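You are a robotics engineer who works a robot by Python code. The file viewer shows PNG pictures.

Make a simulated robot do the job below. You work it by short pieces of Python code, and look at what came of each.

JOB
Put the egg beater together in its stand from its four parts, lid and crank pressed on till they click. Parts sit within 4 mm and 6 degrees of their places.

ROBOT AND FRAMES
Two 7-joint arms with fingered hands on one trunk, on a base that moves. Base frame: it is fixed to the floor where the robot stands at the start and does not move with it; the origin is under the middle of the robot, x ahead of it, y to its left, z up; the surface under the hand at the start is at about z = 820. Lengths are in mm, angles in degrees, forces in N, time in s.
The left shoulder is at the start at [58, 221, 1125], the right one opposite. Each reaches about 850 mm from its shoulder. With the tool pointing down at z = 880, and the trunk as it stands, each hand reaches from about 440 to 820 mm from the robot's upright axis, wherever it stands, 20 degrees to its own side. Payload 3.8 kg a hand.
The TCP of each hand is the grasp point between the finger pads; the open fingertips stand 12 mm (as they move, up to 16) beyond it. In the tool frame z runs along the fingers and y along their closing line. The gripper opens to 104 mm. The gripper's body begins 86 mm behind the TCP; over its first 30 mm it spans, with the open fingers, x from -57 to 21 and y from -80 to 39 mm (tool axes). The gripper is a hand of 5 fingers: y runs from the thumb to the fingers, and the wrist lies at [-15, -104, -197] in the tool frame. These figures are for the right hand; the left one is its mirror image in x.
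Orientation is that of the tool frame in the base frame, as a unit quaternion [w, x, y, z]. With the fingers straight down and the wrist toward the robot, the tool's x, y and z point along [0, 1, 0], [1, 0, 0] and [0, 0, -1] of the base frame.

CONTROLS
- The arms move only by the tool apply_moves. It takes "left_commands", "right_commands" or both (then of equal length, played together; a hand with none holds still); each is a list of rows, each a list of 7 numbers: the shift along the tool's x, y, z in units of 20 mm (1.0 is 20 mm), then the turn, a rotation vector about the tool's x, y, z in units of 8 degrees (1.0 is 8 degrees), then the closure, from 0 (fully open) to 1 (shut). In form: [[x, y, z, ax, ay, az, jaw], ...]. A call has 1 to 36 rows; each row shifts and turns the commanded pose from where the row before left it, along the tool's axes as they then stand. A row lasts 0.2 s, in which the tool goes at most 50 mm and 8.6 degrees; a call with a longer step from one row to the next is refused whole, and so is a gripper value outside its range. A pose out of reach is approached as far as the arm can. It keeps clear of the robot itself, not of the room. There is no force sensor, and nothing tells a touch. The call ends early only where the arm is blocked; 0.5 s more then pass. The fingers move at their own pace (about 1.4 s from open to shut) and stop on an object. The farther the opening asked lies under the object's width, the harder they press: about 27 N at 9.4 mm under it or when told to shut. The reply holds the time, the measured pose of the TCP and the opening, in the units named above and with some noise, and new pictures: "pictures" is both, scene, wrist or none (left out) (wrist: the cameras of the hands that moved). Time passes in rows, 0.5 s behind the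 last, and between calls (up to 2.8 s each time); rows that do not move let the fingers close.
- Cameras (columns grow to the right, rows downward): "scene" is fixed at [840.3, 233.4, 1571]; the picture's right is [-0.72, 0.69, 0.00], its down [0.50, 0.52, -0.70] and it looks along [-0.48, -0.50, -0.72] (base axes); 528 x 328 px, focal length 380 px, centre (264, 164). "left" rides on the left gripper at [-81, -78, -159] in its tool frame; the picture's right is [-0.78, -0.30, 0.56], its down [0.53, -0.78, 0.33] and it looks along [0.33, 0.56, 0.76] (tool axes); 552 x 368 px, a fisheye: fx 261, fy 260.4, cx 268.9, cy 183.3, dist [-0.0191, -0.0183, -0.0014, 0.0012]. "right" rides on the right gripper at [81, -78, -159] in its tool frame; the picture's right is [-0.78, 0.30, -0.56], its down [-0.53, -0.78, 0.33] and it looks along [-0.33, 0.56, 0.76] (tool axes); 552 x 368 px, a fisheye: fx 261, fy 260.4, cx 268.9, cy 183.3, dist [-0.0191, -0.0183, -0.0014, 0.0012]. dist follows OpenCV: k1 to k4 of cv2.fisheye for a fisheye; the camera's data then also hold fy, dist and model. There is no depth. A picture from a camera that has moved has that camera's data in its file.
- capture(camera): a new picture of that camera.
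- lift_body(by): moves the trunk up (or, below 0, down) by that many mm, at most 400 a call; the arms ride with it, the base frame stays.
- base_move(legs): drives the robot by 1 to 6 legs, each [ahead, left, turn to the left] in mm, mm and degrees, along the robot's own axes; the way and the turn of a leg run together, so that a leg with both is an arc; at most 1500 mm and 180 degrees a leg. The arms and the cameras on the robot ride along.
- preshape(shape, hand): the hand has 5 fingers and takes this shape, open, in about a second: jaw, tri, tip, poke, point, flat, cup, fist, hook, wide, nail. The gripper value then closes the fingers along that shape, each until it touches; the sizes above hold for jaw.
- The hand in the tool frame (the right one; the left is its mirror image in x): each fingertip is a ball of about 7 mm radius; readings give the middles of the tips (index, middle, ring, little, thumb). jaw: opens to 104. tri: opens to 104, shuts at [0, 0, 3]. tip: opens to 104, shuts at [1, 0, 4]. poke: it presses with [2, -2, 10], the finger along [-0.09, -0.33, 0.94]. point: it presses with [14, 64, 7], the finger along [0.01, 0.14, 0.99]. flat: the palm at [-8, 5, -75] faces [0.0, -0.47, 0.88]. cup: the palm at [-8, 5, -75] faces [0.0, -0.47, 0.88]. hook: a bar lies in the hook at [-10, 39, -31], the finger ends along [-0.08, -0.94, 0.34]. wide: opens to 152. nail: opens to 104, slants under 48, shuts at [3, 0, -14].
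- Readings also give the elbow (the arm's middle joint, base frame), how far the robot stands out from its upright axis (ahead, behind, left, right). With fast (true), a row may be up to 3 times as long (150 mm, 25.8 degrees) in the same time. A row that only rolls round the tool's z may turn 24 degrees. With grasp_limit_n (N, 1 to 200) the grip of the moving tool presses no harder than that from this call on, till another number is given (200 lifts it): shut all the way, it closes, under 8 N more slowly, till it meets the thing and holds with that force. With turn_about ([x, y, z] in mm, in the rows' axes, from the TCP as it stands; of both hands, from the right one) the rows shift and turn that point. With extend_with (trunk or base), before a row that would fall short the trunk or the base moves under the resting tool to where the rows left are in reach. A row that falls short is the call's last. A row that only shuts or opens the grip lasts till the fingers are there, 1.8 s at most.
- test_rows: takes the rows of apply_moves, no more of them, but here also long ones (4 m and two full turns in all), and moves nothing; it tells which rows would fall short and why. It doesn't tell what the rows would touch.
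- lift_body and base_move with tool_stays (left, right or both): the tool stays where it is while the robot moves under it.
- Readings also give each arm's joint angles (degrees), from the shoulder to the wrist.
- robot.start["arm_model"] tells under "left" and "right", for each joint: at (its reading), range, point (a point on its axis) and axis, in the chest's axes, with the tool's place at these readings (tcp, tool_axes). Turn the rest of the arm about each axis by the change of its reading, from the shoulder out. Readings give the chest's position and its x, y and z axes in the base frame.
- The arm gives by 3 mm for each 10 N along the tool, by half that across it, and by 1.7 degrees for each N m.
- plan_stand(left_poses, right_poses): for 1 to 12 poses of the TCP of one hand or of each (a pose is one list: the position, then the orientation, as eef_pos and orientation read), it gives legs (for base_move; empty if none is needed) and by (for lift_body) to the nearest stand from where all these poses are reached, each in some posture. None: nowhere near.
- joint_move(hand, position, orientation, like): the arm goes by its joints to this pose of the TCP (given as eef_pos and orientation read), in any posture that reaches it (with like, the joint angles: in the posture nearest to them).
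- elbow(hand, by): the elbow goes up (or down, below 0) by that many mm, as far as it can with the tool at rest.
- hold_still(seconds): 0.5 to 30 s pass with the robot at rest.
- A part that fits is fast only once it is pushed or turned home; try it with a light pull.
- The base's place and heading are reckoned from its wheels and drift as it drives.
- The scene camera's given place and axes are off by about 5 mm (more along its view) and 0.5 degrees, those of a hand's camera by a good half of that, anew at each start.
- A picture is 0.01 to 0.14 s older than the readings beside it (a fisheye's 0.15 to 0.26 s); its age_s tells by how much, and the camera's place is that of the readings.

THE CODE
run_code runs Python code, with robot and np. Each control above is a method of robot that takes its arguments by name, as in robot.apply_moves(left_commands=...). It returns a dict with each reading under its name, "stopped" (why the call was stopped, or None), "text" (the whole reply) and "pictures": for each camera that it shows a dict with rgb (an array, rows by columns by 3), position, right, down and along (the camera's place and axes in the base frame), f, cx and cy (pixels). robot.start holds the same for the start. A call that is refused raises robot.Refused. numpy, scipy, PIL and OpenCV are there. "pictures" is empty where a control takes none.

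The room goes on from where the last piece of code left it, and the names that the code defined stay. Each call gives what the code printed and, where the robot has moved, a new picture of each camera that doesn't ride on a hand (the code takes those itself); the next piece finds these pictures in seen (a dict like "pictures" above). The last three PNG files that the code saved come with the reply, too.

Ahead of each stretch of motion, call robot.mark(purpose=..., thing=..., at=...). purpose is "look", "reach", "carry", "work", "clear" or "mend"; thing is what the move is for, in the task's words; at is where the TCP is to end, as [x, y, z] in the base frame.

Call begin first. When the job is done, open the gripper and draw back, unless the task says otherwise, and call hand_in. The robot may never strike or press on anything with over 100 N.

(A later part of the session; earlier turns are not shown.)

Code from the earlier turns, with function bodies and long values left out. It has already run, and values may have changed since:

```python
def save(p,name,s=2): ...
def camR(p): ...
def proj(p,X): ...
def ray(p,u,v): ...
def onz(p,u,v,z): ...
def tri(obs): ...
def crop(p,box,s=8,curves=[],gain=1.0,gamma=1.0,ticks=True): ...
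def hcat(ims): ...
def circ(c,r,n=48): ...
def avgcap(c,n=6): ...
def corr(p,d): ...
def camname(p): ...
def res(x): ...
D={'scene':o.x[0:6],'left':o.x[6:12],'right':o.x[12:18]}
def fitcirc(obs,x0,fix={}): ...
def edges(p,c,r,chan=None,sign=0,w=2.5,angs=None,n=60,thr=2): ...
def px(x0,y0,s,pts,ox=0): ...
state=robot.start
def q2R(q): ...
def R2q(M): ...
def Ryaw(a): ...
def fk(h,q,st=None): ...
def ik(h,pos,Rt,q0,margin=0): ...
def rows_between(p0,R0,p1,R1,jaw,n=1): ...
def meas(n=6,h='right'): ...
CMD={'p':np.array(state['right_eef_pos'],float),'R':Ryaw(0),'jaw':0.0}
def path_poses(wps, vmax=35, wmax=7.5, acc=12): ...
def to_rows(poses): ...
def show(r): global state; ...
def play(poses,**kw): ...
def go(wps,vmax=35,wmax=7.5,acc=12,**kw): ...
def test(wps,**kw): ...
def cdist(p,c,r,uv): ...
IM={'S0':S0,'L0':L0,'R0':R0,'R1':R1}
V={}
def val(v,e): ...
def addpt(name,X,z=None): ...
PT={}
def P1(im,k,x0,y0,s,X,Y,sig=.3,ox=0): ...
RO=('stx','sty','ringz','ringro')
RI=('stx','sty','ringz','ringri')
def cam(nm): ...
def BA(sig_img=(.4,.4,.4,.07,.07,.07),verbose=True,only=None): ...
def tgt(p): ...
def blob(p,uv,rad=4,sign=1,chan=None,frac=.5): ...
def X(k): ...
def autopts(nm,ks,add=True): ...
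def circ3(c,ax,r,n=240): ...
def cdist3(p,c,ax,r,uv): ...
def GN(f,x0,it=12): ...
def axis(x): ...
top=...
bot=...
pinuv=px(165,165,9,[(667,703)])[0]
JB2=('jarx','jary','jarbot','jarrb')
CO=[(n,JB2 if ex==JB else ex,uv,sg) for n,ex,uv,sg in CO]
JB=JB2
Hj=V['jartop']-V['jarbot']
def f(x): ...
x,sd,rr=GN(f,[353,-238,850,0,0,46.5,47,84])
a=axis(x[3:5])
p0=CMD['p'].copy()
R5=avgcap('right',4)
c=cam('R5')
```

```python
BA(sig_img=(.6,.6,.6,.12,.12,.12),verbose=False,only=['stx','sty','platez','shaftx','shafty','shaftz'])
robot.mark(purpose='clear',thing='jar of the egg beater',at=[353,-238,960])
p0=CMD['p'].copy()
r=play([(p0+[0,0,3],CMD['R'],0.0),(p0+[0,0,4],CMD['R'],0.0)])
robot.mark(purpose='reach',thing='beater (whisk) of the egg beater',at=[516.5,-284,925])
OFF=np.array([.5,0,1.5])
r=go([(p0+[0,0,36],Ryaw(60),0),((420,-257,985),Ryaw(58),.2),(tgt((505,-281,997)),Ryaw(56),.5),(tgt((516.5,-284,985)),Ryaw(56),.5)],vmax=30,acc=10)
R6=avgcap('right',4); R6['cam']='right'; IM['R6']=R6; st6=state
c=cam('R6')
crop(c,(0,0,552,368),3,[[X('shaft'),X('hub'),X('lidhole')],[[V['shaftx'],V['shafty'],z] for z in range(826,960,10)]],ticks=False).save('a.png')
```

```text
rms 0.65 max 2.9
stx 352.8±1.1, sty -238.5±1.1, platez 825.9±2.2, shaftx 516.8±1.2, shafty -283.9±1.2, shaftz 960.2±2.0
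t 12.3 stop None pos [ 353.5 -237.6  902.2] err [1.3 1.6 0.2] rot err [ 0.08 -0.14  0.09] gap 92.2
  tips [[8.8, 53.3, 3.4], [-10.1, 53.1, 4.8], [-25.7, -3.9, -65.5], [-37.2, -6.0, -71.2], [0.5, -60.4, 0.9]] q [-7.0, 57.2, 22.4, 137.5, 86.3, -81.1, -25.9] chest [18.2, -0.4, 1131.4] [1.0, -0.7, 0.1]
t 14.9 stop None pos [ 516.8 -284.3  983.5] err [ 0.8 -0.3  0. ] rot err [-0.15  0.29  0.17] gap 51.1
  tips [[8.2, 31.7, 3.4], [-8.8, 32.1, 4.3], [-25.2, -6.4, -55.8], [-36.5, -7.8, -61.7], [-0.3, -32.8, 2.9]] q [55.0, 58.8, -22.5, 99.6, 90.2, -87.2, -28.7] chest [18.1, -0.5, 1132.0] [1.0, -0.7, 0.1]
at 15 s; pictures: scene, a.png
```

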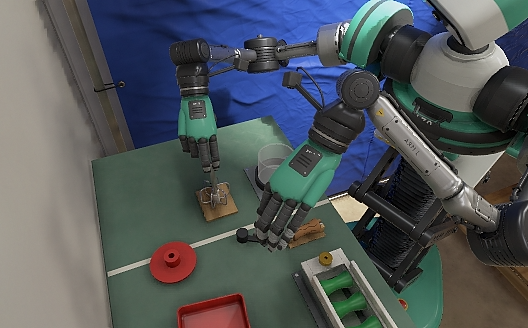

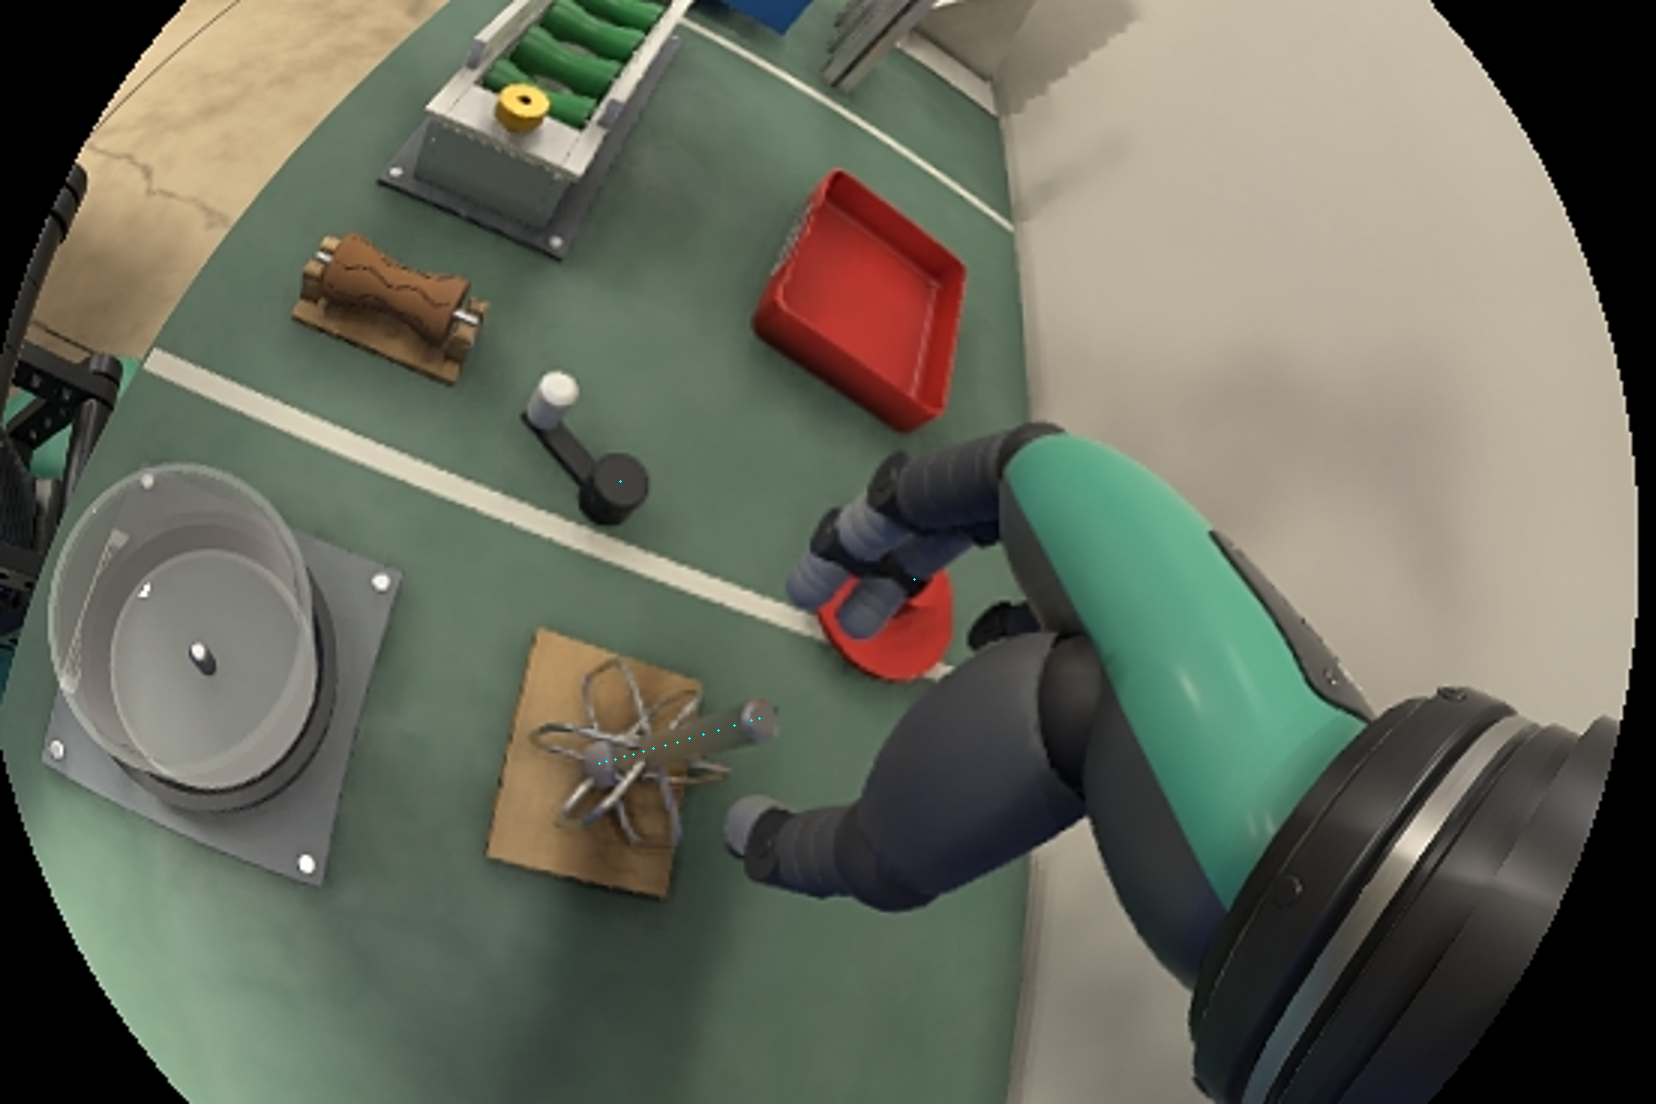

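```python
MOUNT=np.array([81.1,-77.9,-158.9])
def toolpose(p):
    # tool pose from the (uncorrected) camera pose
    Mc=camR(p); Mt=np.array([[-0.7765,0.2967,-0.5563],[-0.5345,-0.7775,0.332],[-0.3337,0.5555,0.7617]]); u,s,vt=np.linalg.svd(Mt); Mt=u@vt
    Rt=Mc.T@Mt; return p['position']-Rt@MOUNT,Rt
def tipsbase(nm,st):
    p,Rt=toolpose(IM[nm]); return np.array(st['right_fingertips'])@Rt.T+p
def ball(p,c,r,n=24):
    d=c-p['position']; return circ3(c,d,r,n)
c=corr(R6,D['right'])
print(toolpose(R6)[0])
tb=tipsbase('R6',st6)
crop(c,(165,170,305,300),10,[ball(c,tb[i],7) for i in (0,1,4)]+[circ(X('shaft'),6,24)]).save('a.png')
crop(c,(5,145,140,300),8,[circ([V['stx'],V['sty'],V['platez']+84],47,60),[[V['stx'],V['sty'],V['platez']+26]]]).save('b.png')
crop(c,(165,115,225,180),14,[circ(X('hub'),13.4,24)],gamma=.7).save('c.png')
```

```text
[ 516.43278969 -283.35055023  984.64948117]
at 15 s; pictures: a.png, b.png, c.png
```

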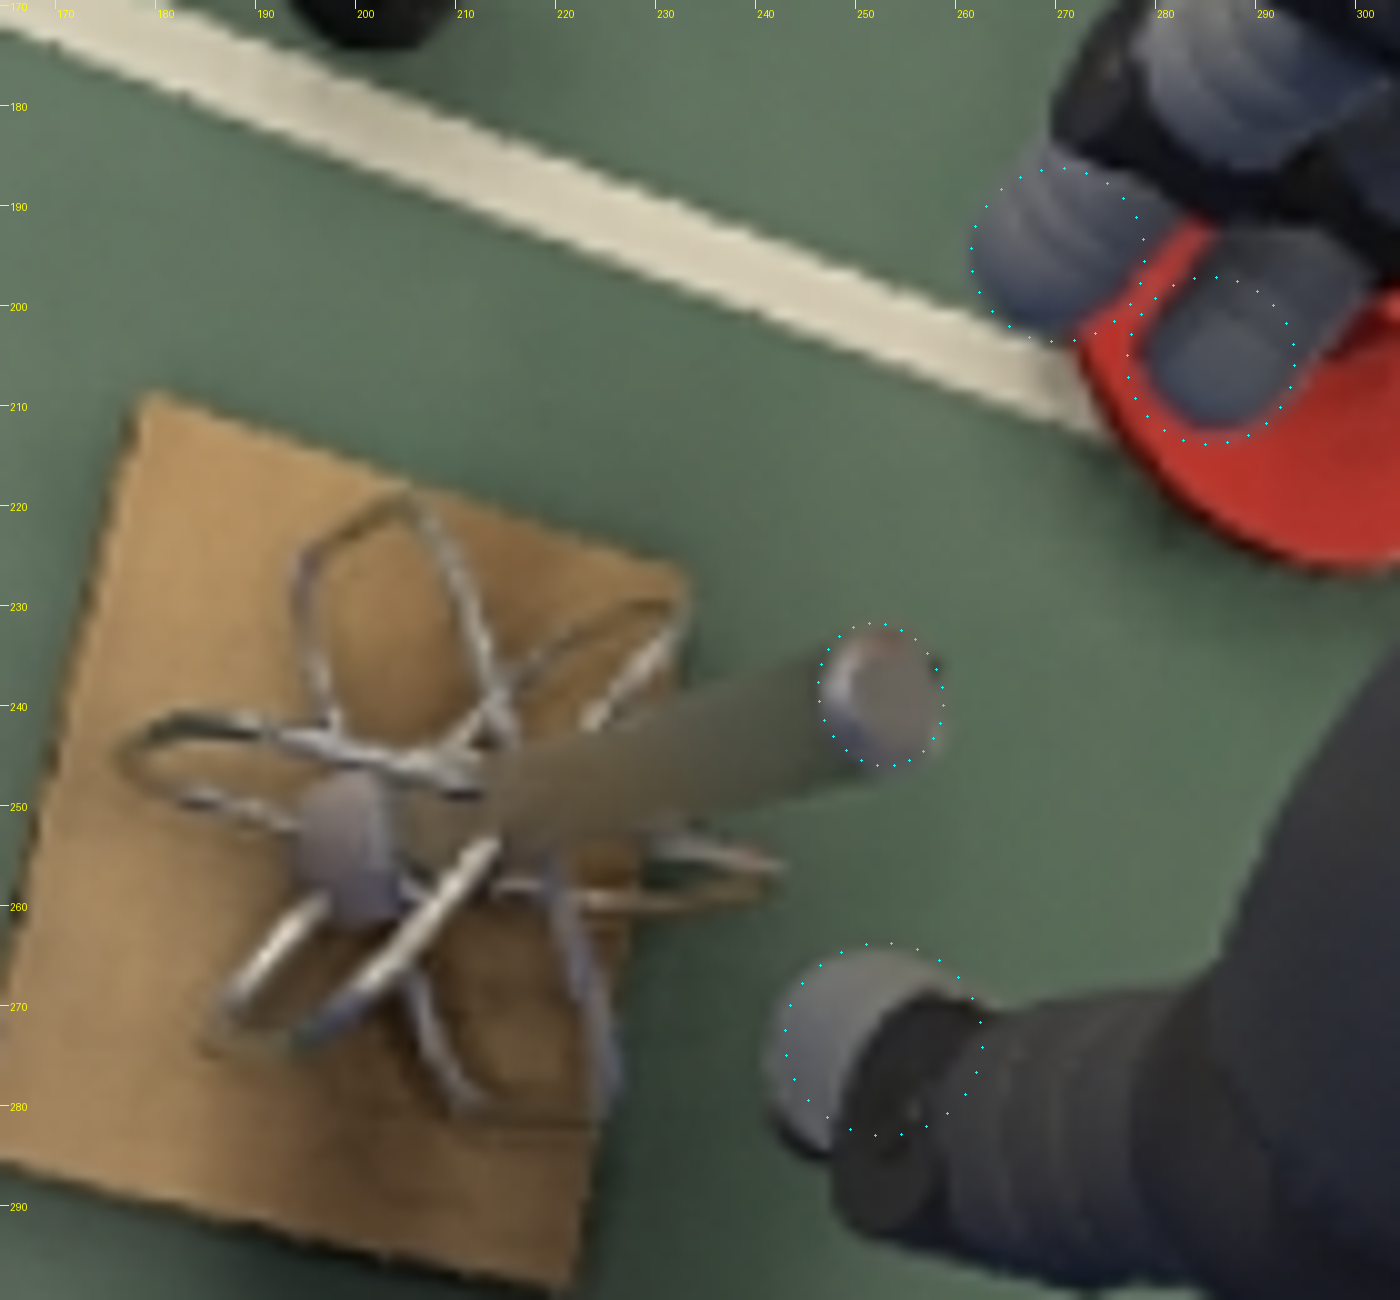

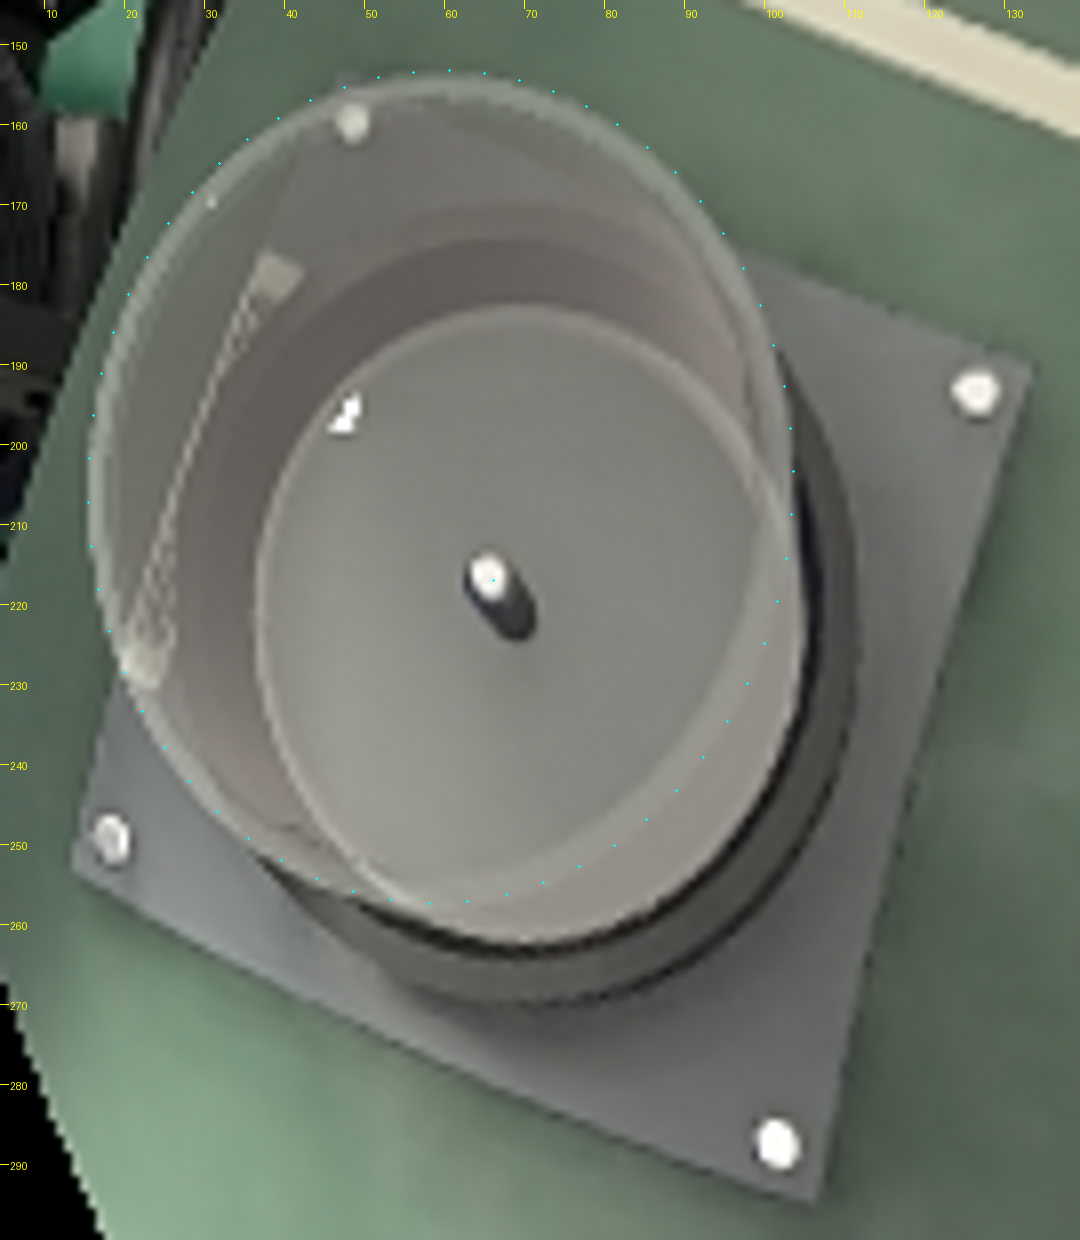

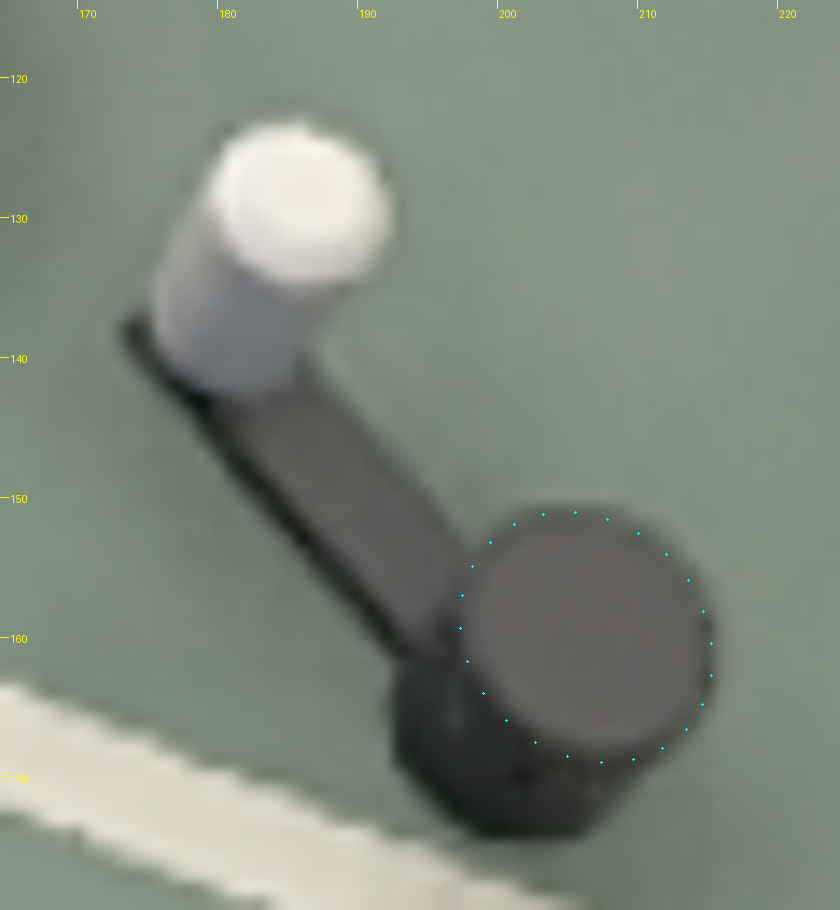

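```python
autopts('R6',['s1','s2','s3','s4'])
P1('R6','shaft',165,170,10,884,698,.3);P1('R6','wB',165,170,10,143,392,.5);P1('R6','wA',165,170,10,690,572,.6);P1('R6','wD',165,170,10,572,1290,.6)
P1('R6','hub',165,115,14,586,628,.3);P1('R6','knob',165,115,14,301,202,.3)
V.update(j2x=V['stx'],j2y=V['sty'])
J2T=('j2x','j2y',lambda v:v['platez']+v['jartop']-v['jarbot'],'jarr'); PT['pin2']=('j2x','j2y',lambda v:v['platez']+v['pinz']-v['jarbot'])
P1('R6','pin2',5,145,8,488,577,.4)
CO.append(('R6',J2T,px(5,145,8,[(450,73),(280,118),(150,255),(88,470),(130,690),(220,820),(620,125),(730,245),(790,430),(700,760),(560,875)]),.4))
CO.append(('R6',RO,px(5,145,8,[(856,600),(835,780),(740,915),(620,985),(830,450)]),.5))
CO.append(('R5',J2T,px(140,150,7,[(860,152),(740,180),(1000,182),(1130,270),(1238,460),(525,540),(545,690),(610,820),(690,915)]),.6))
BA(sig_img=(.6,.6,.6,.12,.12,.12))
print(toolpose(R6)[0],CMD['p'])
OFF=np.array([.4,.2,1.2])
r=go([(tgt((V['shaftx'],V['shafty'],925)),Ryaw(56),.6)],vmax=25,acc=10)
r=play([(CMD['p'],CMD['R'],1.0)],grasp_limit_n=15)
R7=avgcap('right',4); R7['cam']='right'; IM['R7']=R7; st7=state
c=cam('R7');tb=tipsbase('R7',st7)
crop(c,(165,170,325,310),9,[ball(c,tb[i],7) for i in (0,1,4)]+[circ(X('shaft'),6,24),[[V['shaftx'],V['shafty'],z] for z in range(826,960,5)]]).save('a.png')
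print(toolpose(R7)[0])
```

```text
R6 s1 [126.6 193.4] [-0.31  0.41]
R6 s2 [ 48.6 159.2] [-0.58 -0.01]
R6 s3 [101.8 287.6] [0.06 0.8 ]
R6 s4 [ 18.8 249.1] [0.14 0.35]
rms 0.68 max 3.1
scene [ 1.45  1.05 -2.32  0.32 -0.27 -0.4 ]
left [-0.53 -0.6   0.52  0.11 -0.09  0.16]
right [-2.28 -1.98 -0.77 -0.03  0.04 -0.28]
L0 [-0.04 -0.04  0.02  0.03 -0.02  0.04]
R0 [ 0.12 -0.21  0.18  0.01  0.15  0.  ]
R1 [-0.08  0.19 -0.15  0.06 -0.08 -0.09]
R2 [-0.24  0.42 -0.1  -0.05 -0.1   0.02]
R3 [-0.29 -0.37  0.    0.06 -0.05  0.01]
R4 [-0.02 -0.17 -0.45 -0.05  0.03  0.03]
R5 [ 0.55  0.06 -0.04 -0.01  0.07 -0.09]
R6 [-0.16 -0.05  0.54 -0.02  0.    0.05]
shaftx 516.8±1.1, shafty -284.0±1.1, shaftz 960.5±1.9, lidholex 691.6±1.5, lidholey -212.3±1.3, lidholez 855.2±2.2, hubx 537.5±1.3, huby -159.8±1.2, hubz 841.7±2.1, knobx 506.8±1.3, knoby -120.4±1.3, knobz 851.9±2.2, wAx 571.8±1.3, wAy -251.8±1.3, woodz 826.5±2.1, wBx 496.9±1.2, wBy -223.7±1.2, wCx 461.8±1.2, wCy -316.6±1.2, wDx 536.7±1.3, wDy -344.4±1.2, s1x 429.3±1.1, s1y -203.0±1.1, screwz 826.0±2.1, s2x 318.3±1.1, s2y -160.4±1.1, s3x 387.2±1.0, s3y -314.4±1.1, s4x 276.0±1.0, s4y -271.9±1.1, jarx 470.8±1.2, jary -472.9±1.1, jartop 905.2±2.1, jarbot 821.0±2.3, jarr 46.9±0.1, pinz 847.9±2.3, stx 352.9±1.0, sty -238.6±1.1, ringz 847.4±2.1, ringro 56.1±0.2, ringri 50.3±0.2, ringrb 47.0±0.3, platez 826.3±2.1, lidz 830.7±2.2, lidr 50.4±0.3, hubr 13.4±100.0, jarrb 47.3±0.3, j2x 353.2±1.0, j2y -238.3±1.1
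[ 516.43278969 -283.35055023  984.64948117] [ 516.  -284.   983.5]
t 16.3 stop None pos [ 517.7 -283.2  923.3] err [ 1.3  1.  -0.5] rot err [-0.11  0.03  0.17] gap 40.3
  tips [[7.5, 27.8, 5.1], [-8.3, 26.9, 3.1], [-24.7, -7.5, -55.5], [-36.5, -7.8, -61.7], [0.3, -29.6, 2.8]] q [46.3, 59.6, -22.5, 100.3, 88.3, -79.9, -32.4] chest [18.1, -0.5, 1132.0] [1.0, -0.7, 0.1]
t 18.2 stop None pos [ 517.7 -283.2  923.4] err [ 1.3  1.  -0.4] rot err [-0.11  0.03  0.17] gap 3.6
  tips [[9.2, 7.0, 4.4], [-9.2, 9.1, 2.6], [-24.7, -6.7, -57.2], [-35.8, -8.3, -63.4], [0.0, -10.1, 3.5]] q [46.3, 59.7, -22.5, 100.4, 88.3, -79.9, -32.4] chest [18.1, -0.5, 1132.0] [1.0, -0.7, 0.1]
[ 518.25122843 -284.01528556  924.92716282]
at 18 s; pictures: scene, a.png
```

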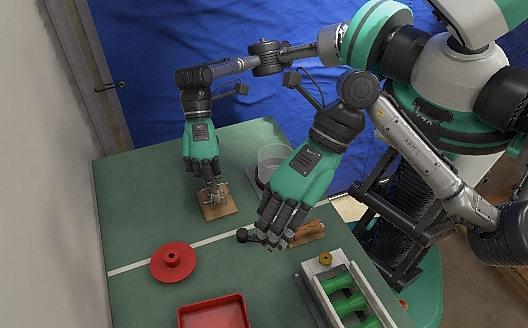

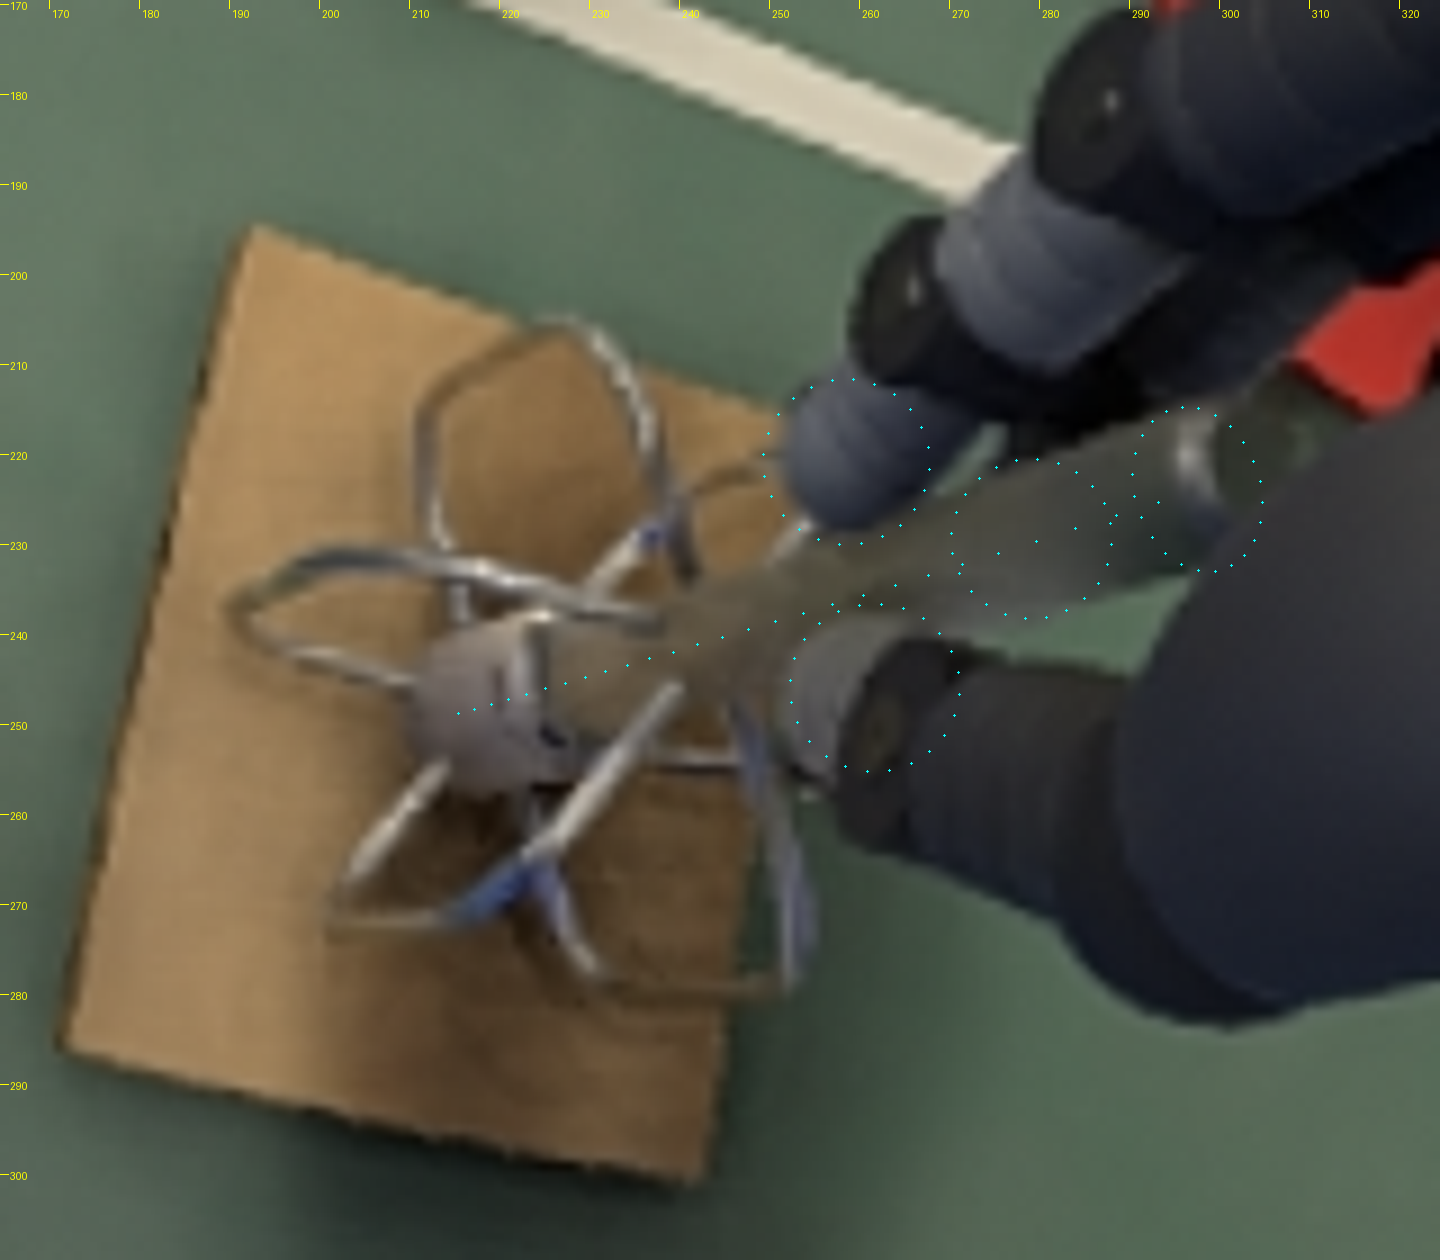

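```python
robot.mark(purpose='carry',thing='beater (whisk) of the egg beater',at=[353,-238,929])
p0=CMD['p'].copy()
r=go([(p0+[0,0,30],Ryaw(56),1),(p0+[0,0,95],Ryaw(56),1)],vmax=18,acc=4)
R8=avgcap('right',4); R8['cam']='right'; IM['R8']=R8; st8=state
c=cam('R8');tb=tipsbase('R8',st8)
tp,Rt=toolpose(R8)
crop(c,(150,170,325,310),8,[ball(c,tb[i],7) for i in (0,4)]+[[tp+Rt@[0,0,z] for z in range(-35,101,5)]]).save('a.png')
S8=avgcap('scene',4);S8['cam']='scene';IM['S8']=S8
crop(cam('S8'),(170,110,250,230),10,[[tp+Rt@[0,0,z] for z in range(-35,101,5)]]).save('b.png')
print(tp)
```

```text
t 20.4 stop None pos [ 518.1 -283.8 1019.1] err [1.7 0.4 0.3] rot err [-0.11  0.03  0.17] gap 2.5
  tips [[9.2, 7.0, 4.4], [-10.1, 6.6, 3.2], [-26.0, -4.4, -64.5], [-37.1, -6.0, -69.9], [-0.5, -8.0, 2.1]] q [60.9, 56.9, -22.5, 97.8, 90.3, -92.2, -27.0] chest [18.2, -0.6, 1132.0] [1.0, -0.7, 0.1]
[ 517.39789156 -284.29458006 1019.33861722]
at 20 s; pictures: scene, a.png, b.png
```

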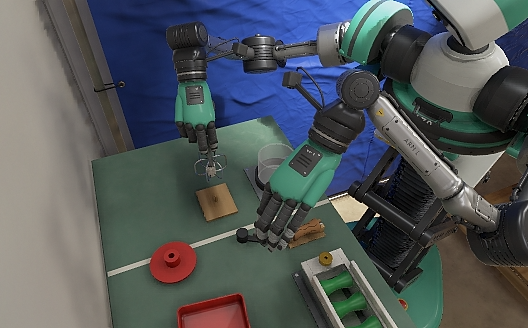

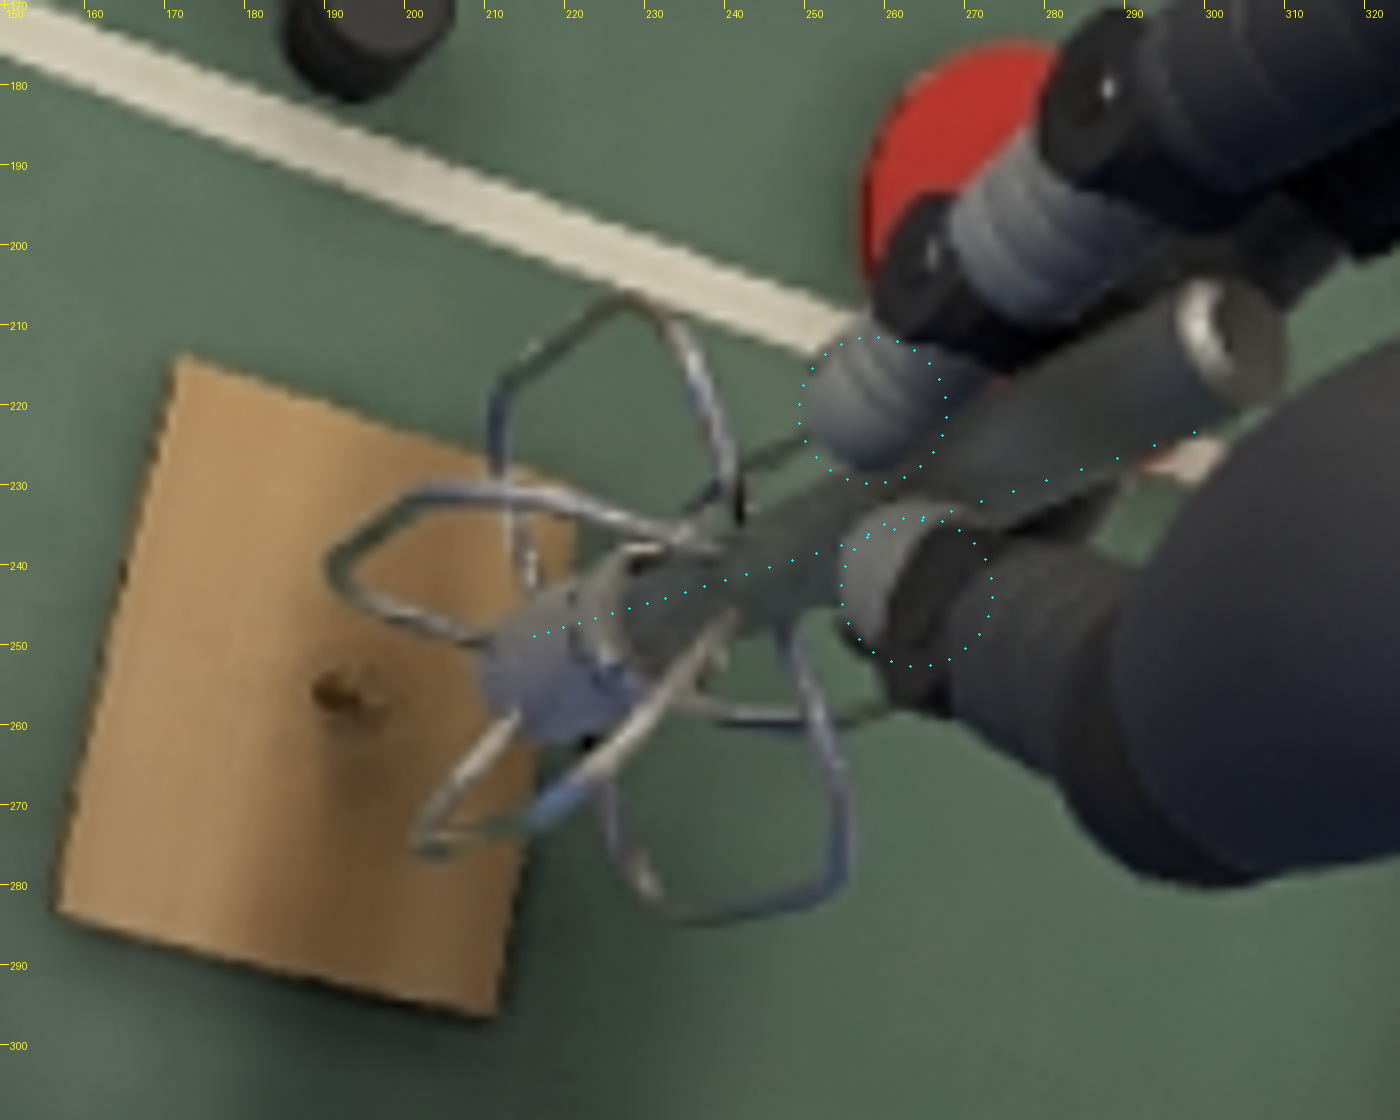

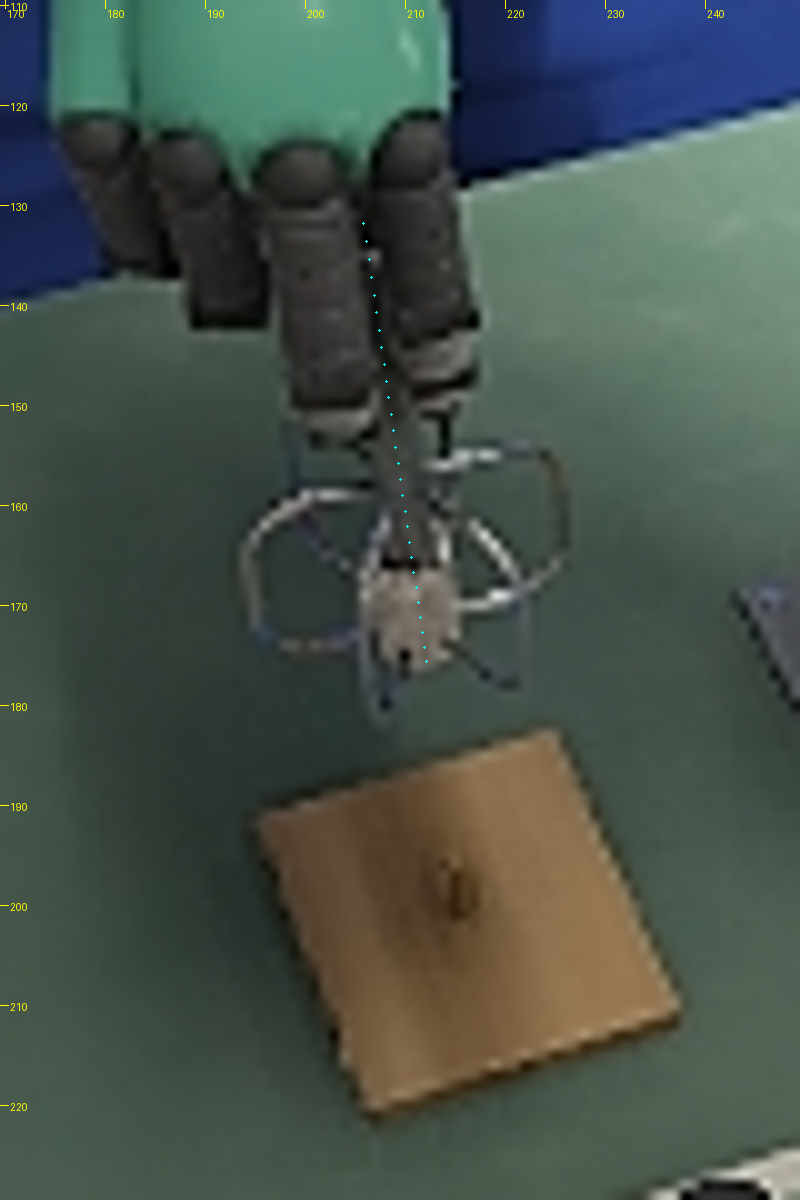

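```python
def vcirc(z,r,n=36): return circ([V['shaftx'],V['shafty'],z],r,n)
hcat([crop(cam('R2'),(210,40,290,110),9,[vcirc(827,9.5),vcirc(851,9.5)]),crop(cam('R6'),(180,230,230,280),12,[vcirc(827,9.5),vcirc(851,9.5)])]).save('a.png')
hcat([crop(R8,(200,225,260,275),14),crop(R8,(265,195,320,245),14)]).save('b.png')
hcat([crop(S8,(190,128,230,186),18),crop(cam('S0'),(195,155,235,213),18,[vcirc(827,9.5,16),vcirc(851,9.5,16),vcirc(960.5,6,12)])]).save('c.png')
```

```text
at 20 s; pictures: a.png, b.png, c.png
```

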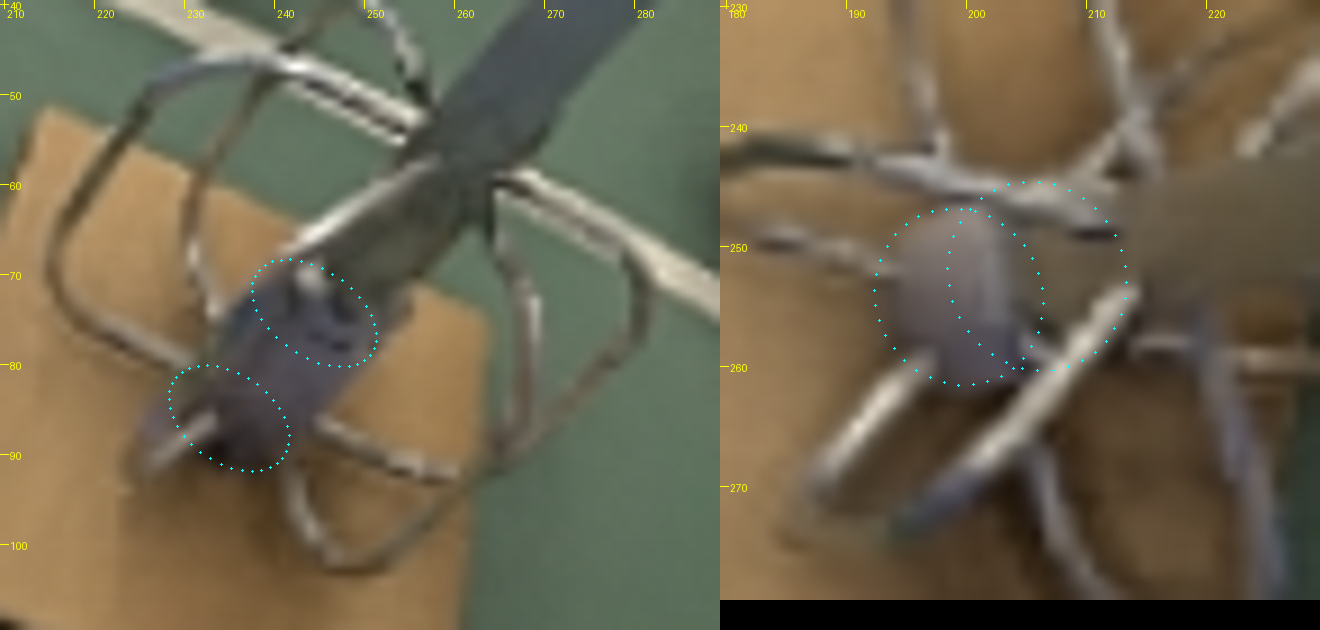

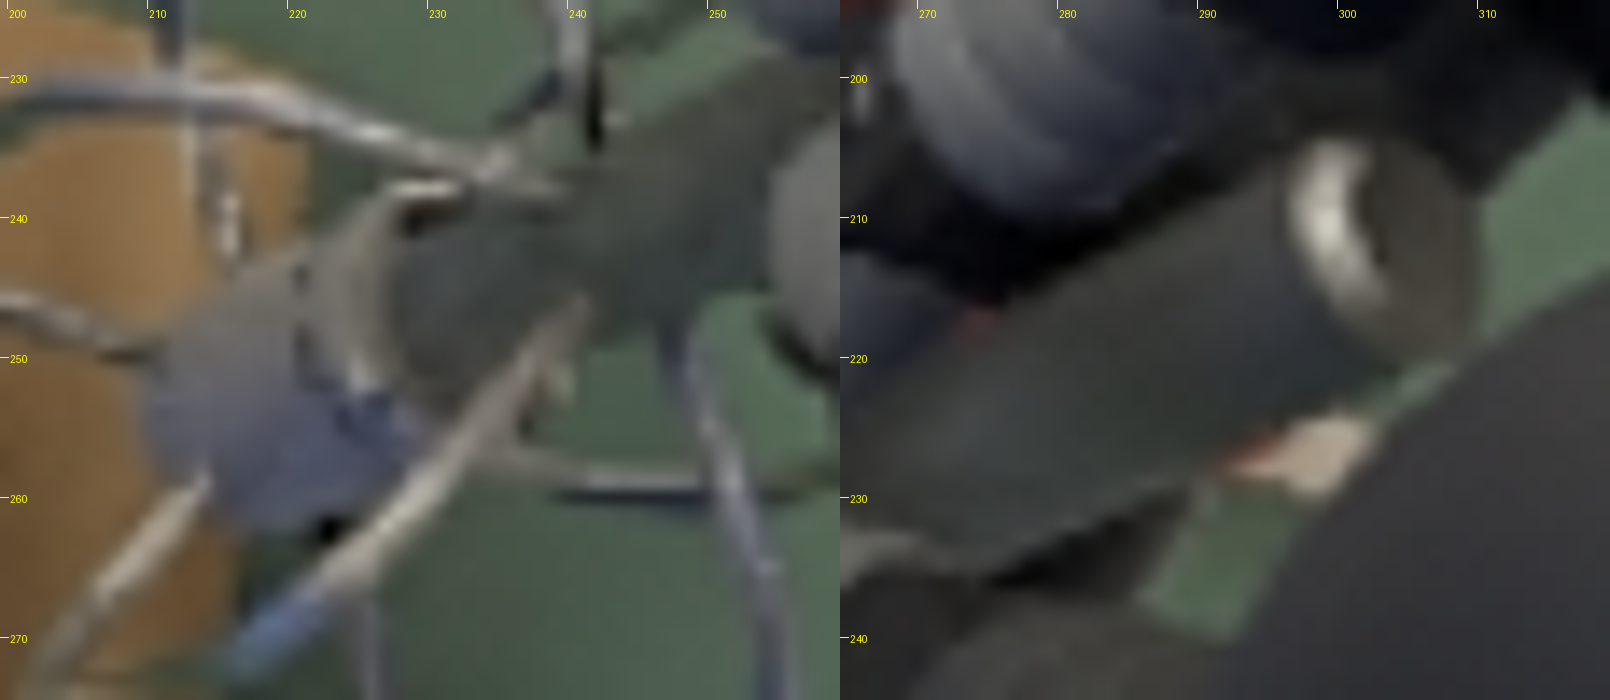

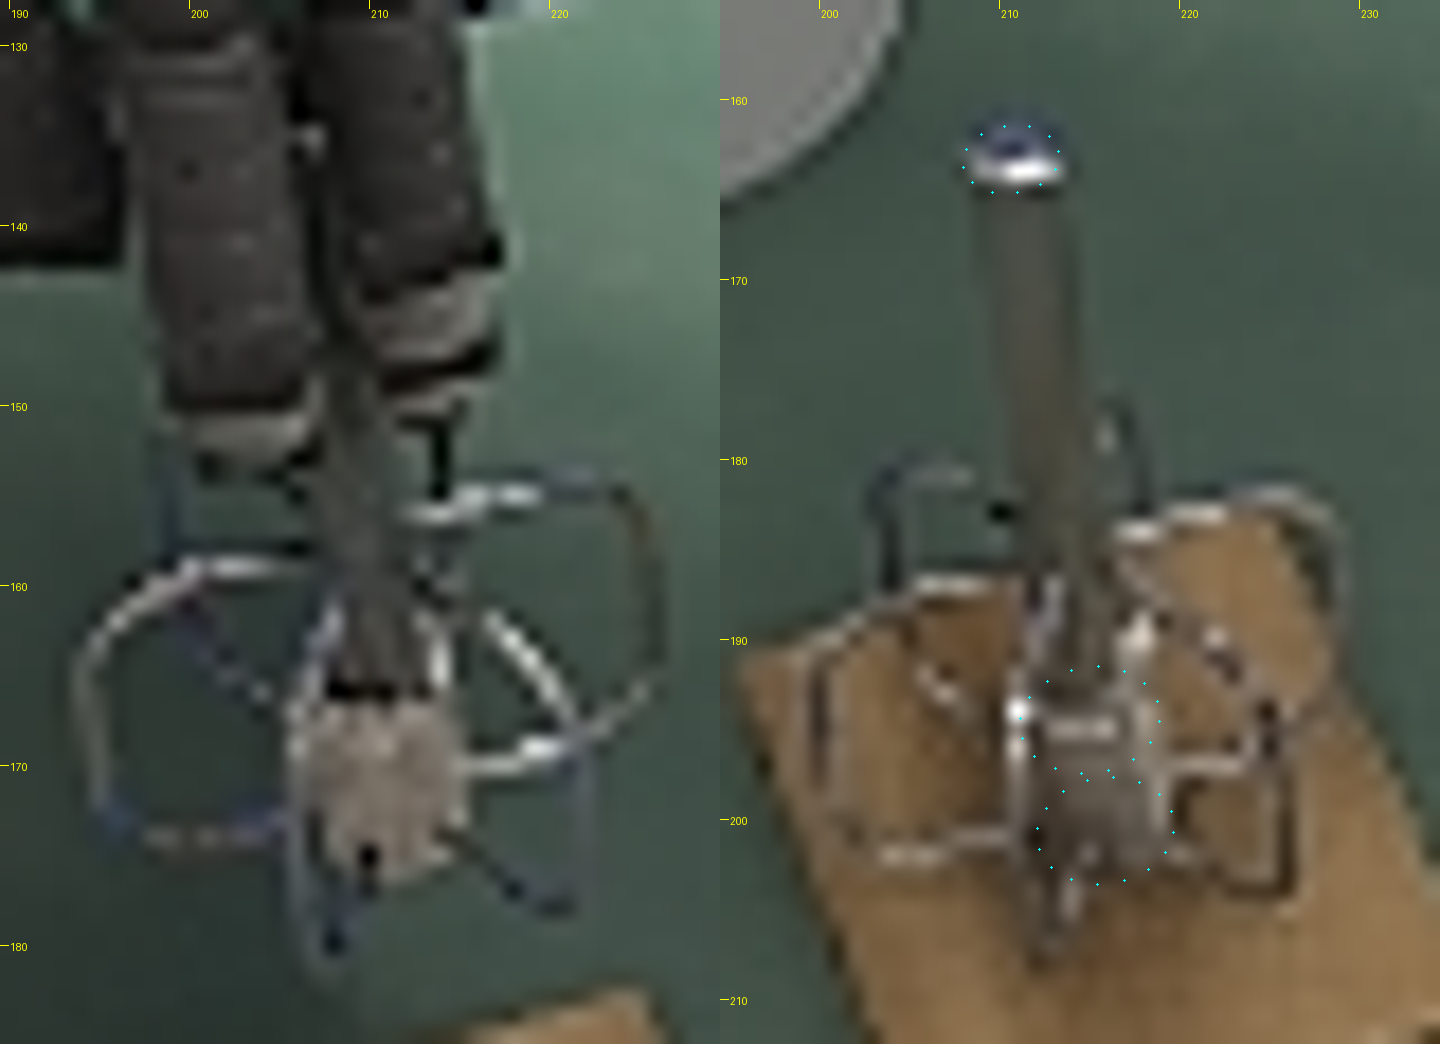

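```python
def frame(ax):
    a=np.cross([0,1,0],ax);a/=np.linalg.norm(a);return np.c_[a,np.cross(ax,a),ax]
def wires(b,ax,phi,prof):
    F=frame(ax); out=[]
    for k in range(6):
        t=np.radians(phi+60*k); out.append(np.array(b)+np.c_[prof[:,0]*np.cos(t),prof[:,0]*np.sin(t),prof[:,1]]@F.T)
    return out
def polyd(p,ws,uv):
    A=np.concatenate([proj(p,w)[:-1] for w in ws]);B=np.concatenate([proj(p,w)[1:] for w in ws]); d=B-A
    q=uv[:,None]-A[None]; t=np.clip((q*d).sum(2)/(d*d).sum(1),0,1); e=q-t[...,None]*d; n=np.linalg.norm(e,axis=2); i=n.argmin(1); j=np.arange(len(uv))
    return n[j,i]*np.sign(d[i,0]*q[j,i,1]-d[i,1]*q[j,i,0])
w6=px(165,170,10,[(335,730),(315,640),(305,570),(350,530),(400,500),(430,515),(465,600),(505,720),(295,825),(200,800),(125,768),(160,735),(220,722),(330,748),(470,775),(325,905),(235,1000),(205,1045),(300,1045),(345,1015),(420,930),(490,850),(412,975),(440,1065),(470,1105),(540,1123),(600,1125),(612,1080),(580,970),(550,870),(500,885),(600,897),(680,905),(785,865),(740,855),(650,845),(445,755),(560,645),(620,610),(680,605),(655,660),(590,725)])
w2=px(210,40,9,[(190,362),(110,335),(62,300),(55,260),(100,170),(150,100),(200,70),(260,62),(330,85),(415,128),(320,425),(390,455),(455,475),(500,460),(570,400),(635,335),(640,290),(620,255),(560,205),(510,178),(290,475),(305,525),(340,568),(380,565),(450,500),(520,420),(532,330),(515,265),(490,200),(215,320),(192,255),(195,190),(235,125),(275,65),(350,5),(400,50),(425,105)])
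w0=px(195,155,18,[(1000,838),(910,855),(845,845),(820,760),(820,690),(870,615),(950,583),(1140,531),(1200,514),(1280,494),(1335,540),(1340,620),(1200,765),(1290,830),(1260,893),(885,550),(895,480)],720)
c2,c6,c0=cam('R2'),cam('R6'),cam('S0')
prof0=np.array([[8,8],[30,10],[37,18],[37,46],[30,54],[4,62.]])
b0=np.array([V['shaftx'],V['shafty'],826.5]); ez=np.array([0,0,1.])
best=min(range(0,60,3),key=lambda ph:np.abs(polyd(c6,wires(b0,ez,ph,prof0),w6)).sum()); print(best)
def f(x):
    pr=x[3:].reshape(-1,2); b=b0+[x[1],x[2],0]; ws=wires(b,ez,x[0],pr)
    return np.r_[polyd(c6,ws,w6)/.5,polyd(c2,ws,w2)/.5,polyd(c0,ws,w0)/.5,(pr-prof0).ravel()/6,x[1:3]/.7]
x,sd,rr=GN(f,np.r_[best,0,0,prof0.ravel()],20); print(x[:3].round(1),x[3:].reshape(-1,2).round(1),rr.std()); PROF=x[3:].reshape(-1,2); PHI=x[0]
def dense(ws): return [np.concatenate([np.linspace(w[i],w[i+1],8) for i in range(len(w)-1)]) for w in ws]
ws=wires(b0+[x[1],x[2],0],ez,PHI,PROF)
hcat([crop(c2,(210,30,290,110),9,dense(ws)+[vcirc(829,10),vcirc(857,10)]),crop(c6,(170,210,250,290),9,dense(ws)+[vcirc(829,10),vcirc(857,10)])]).save('a.png')
```

```text
39
[39.6  0.4 -0.3] [[ 8.1  6.7]
 [29.4  6.3]
 [36.5 16.6]
 [36.4 47.4]
 [30.8 57.1]
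 [ 3.9 59.3]] 0.8186231586018202
at 20 s; pictures: a.png
```

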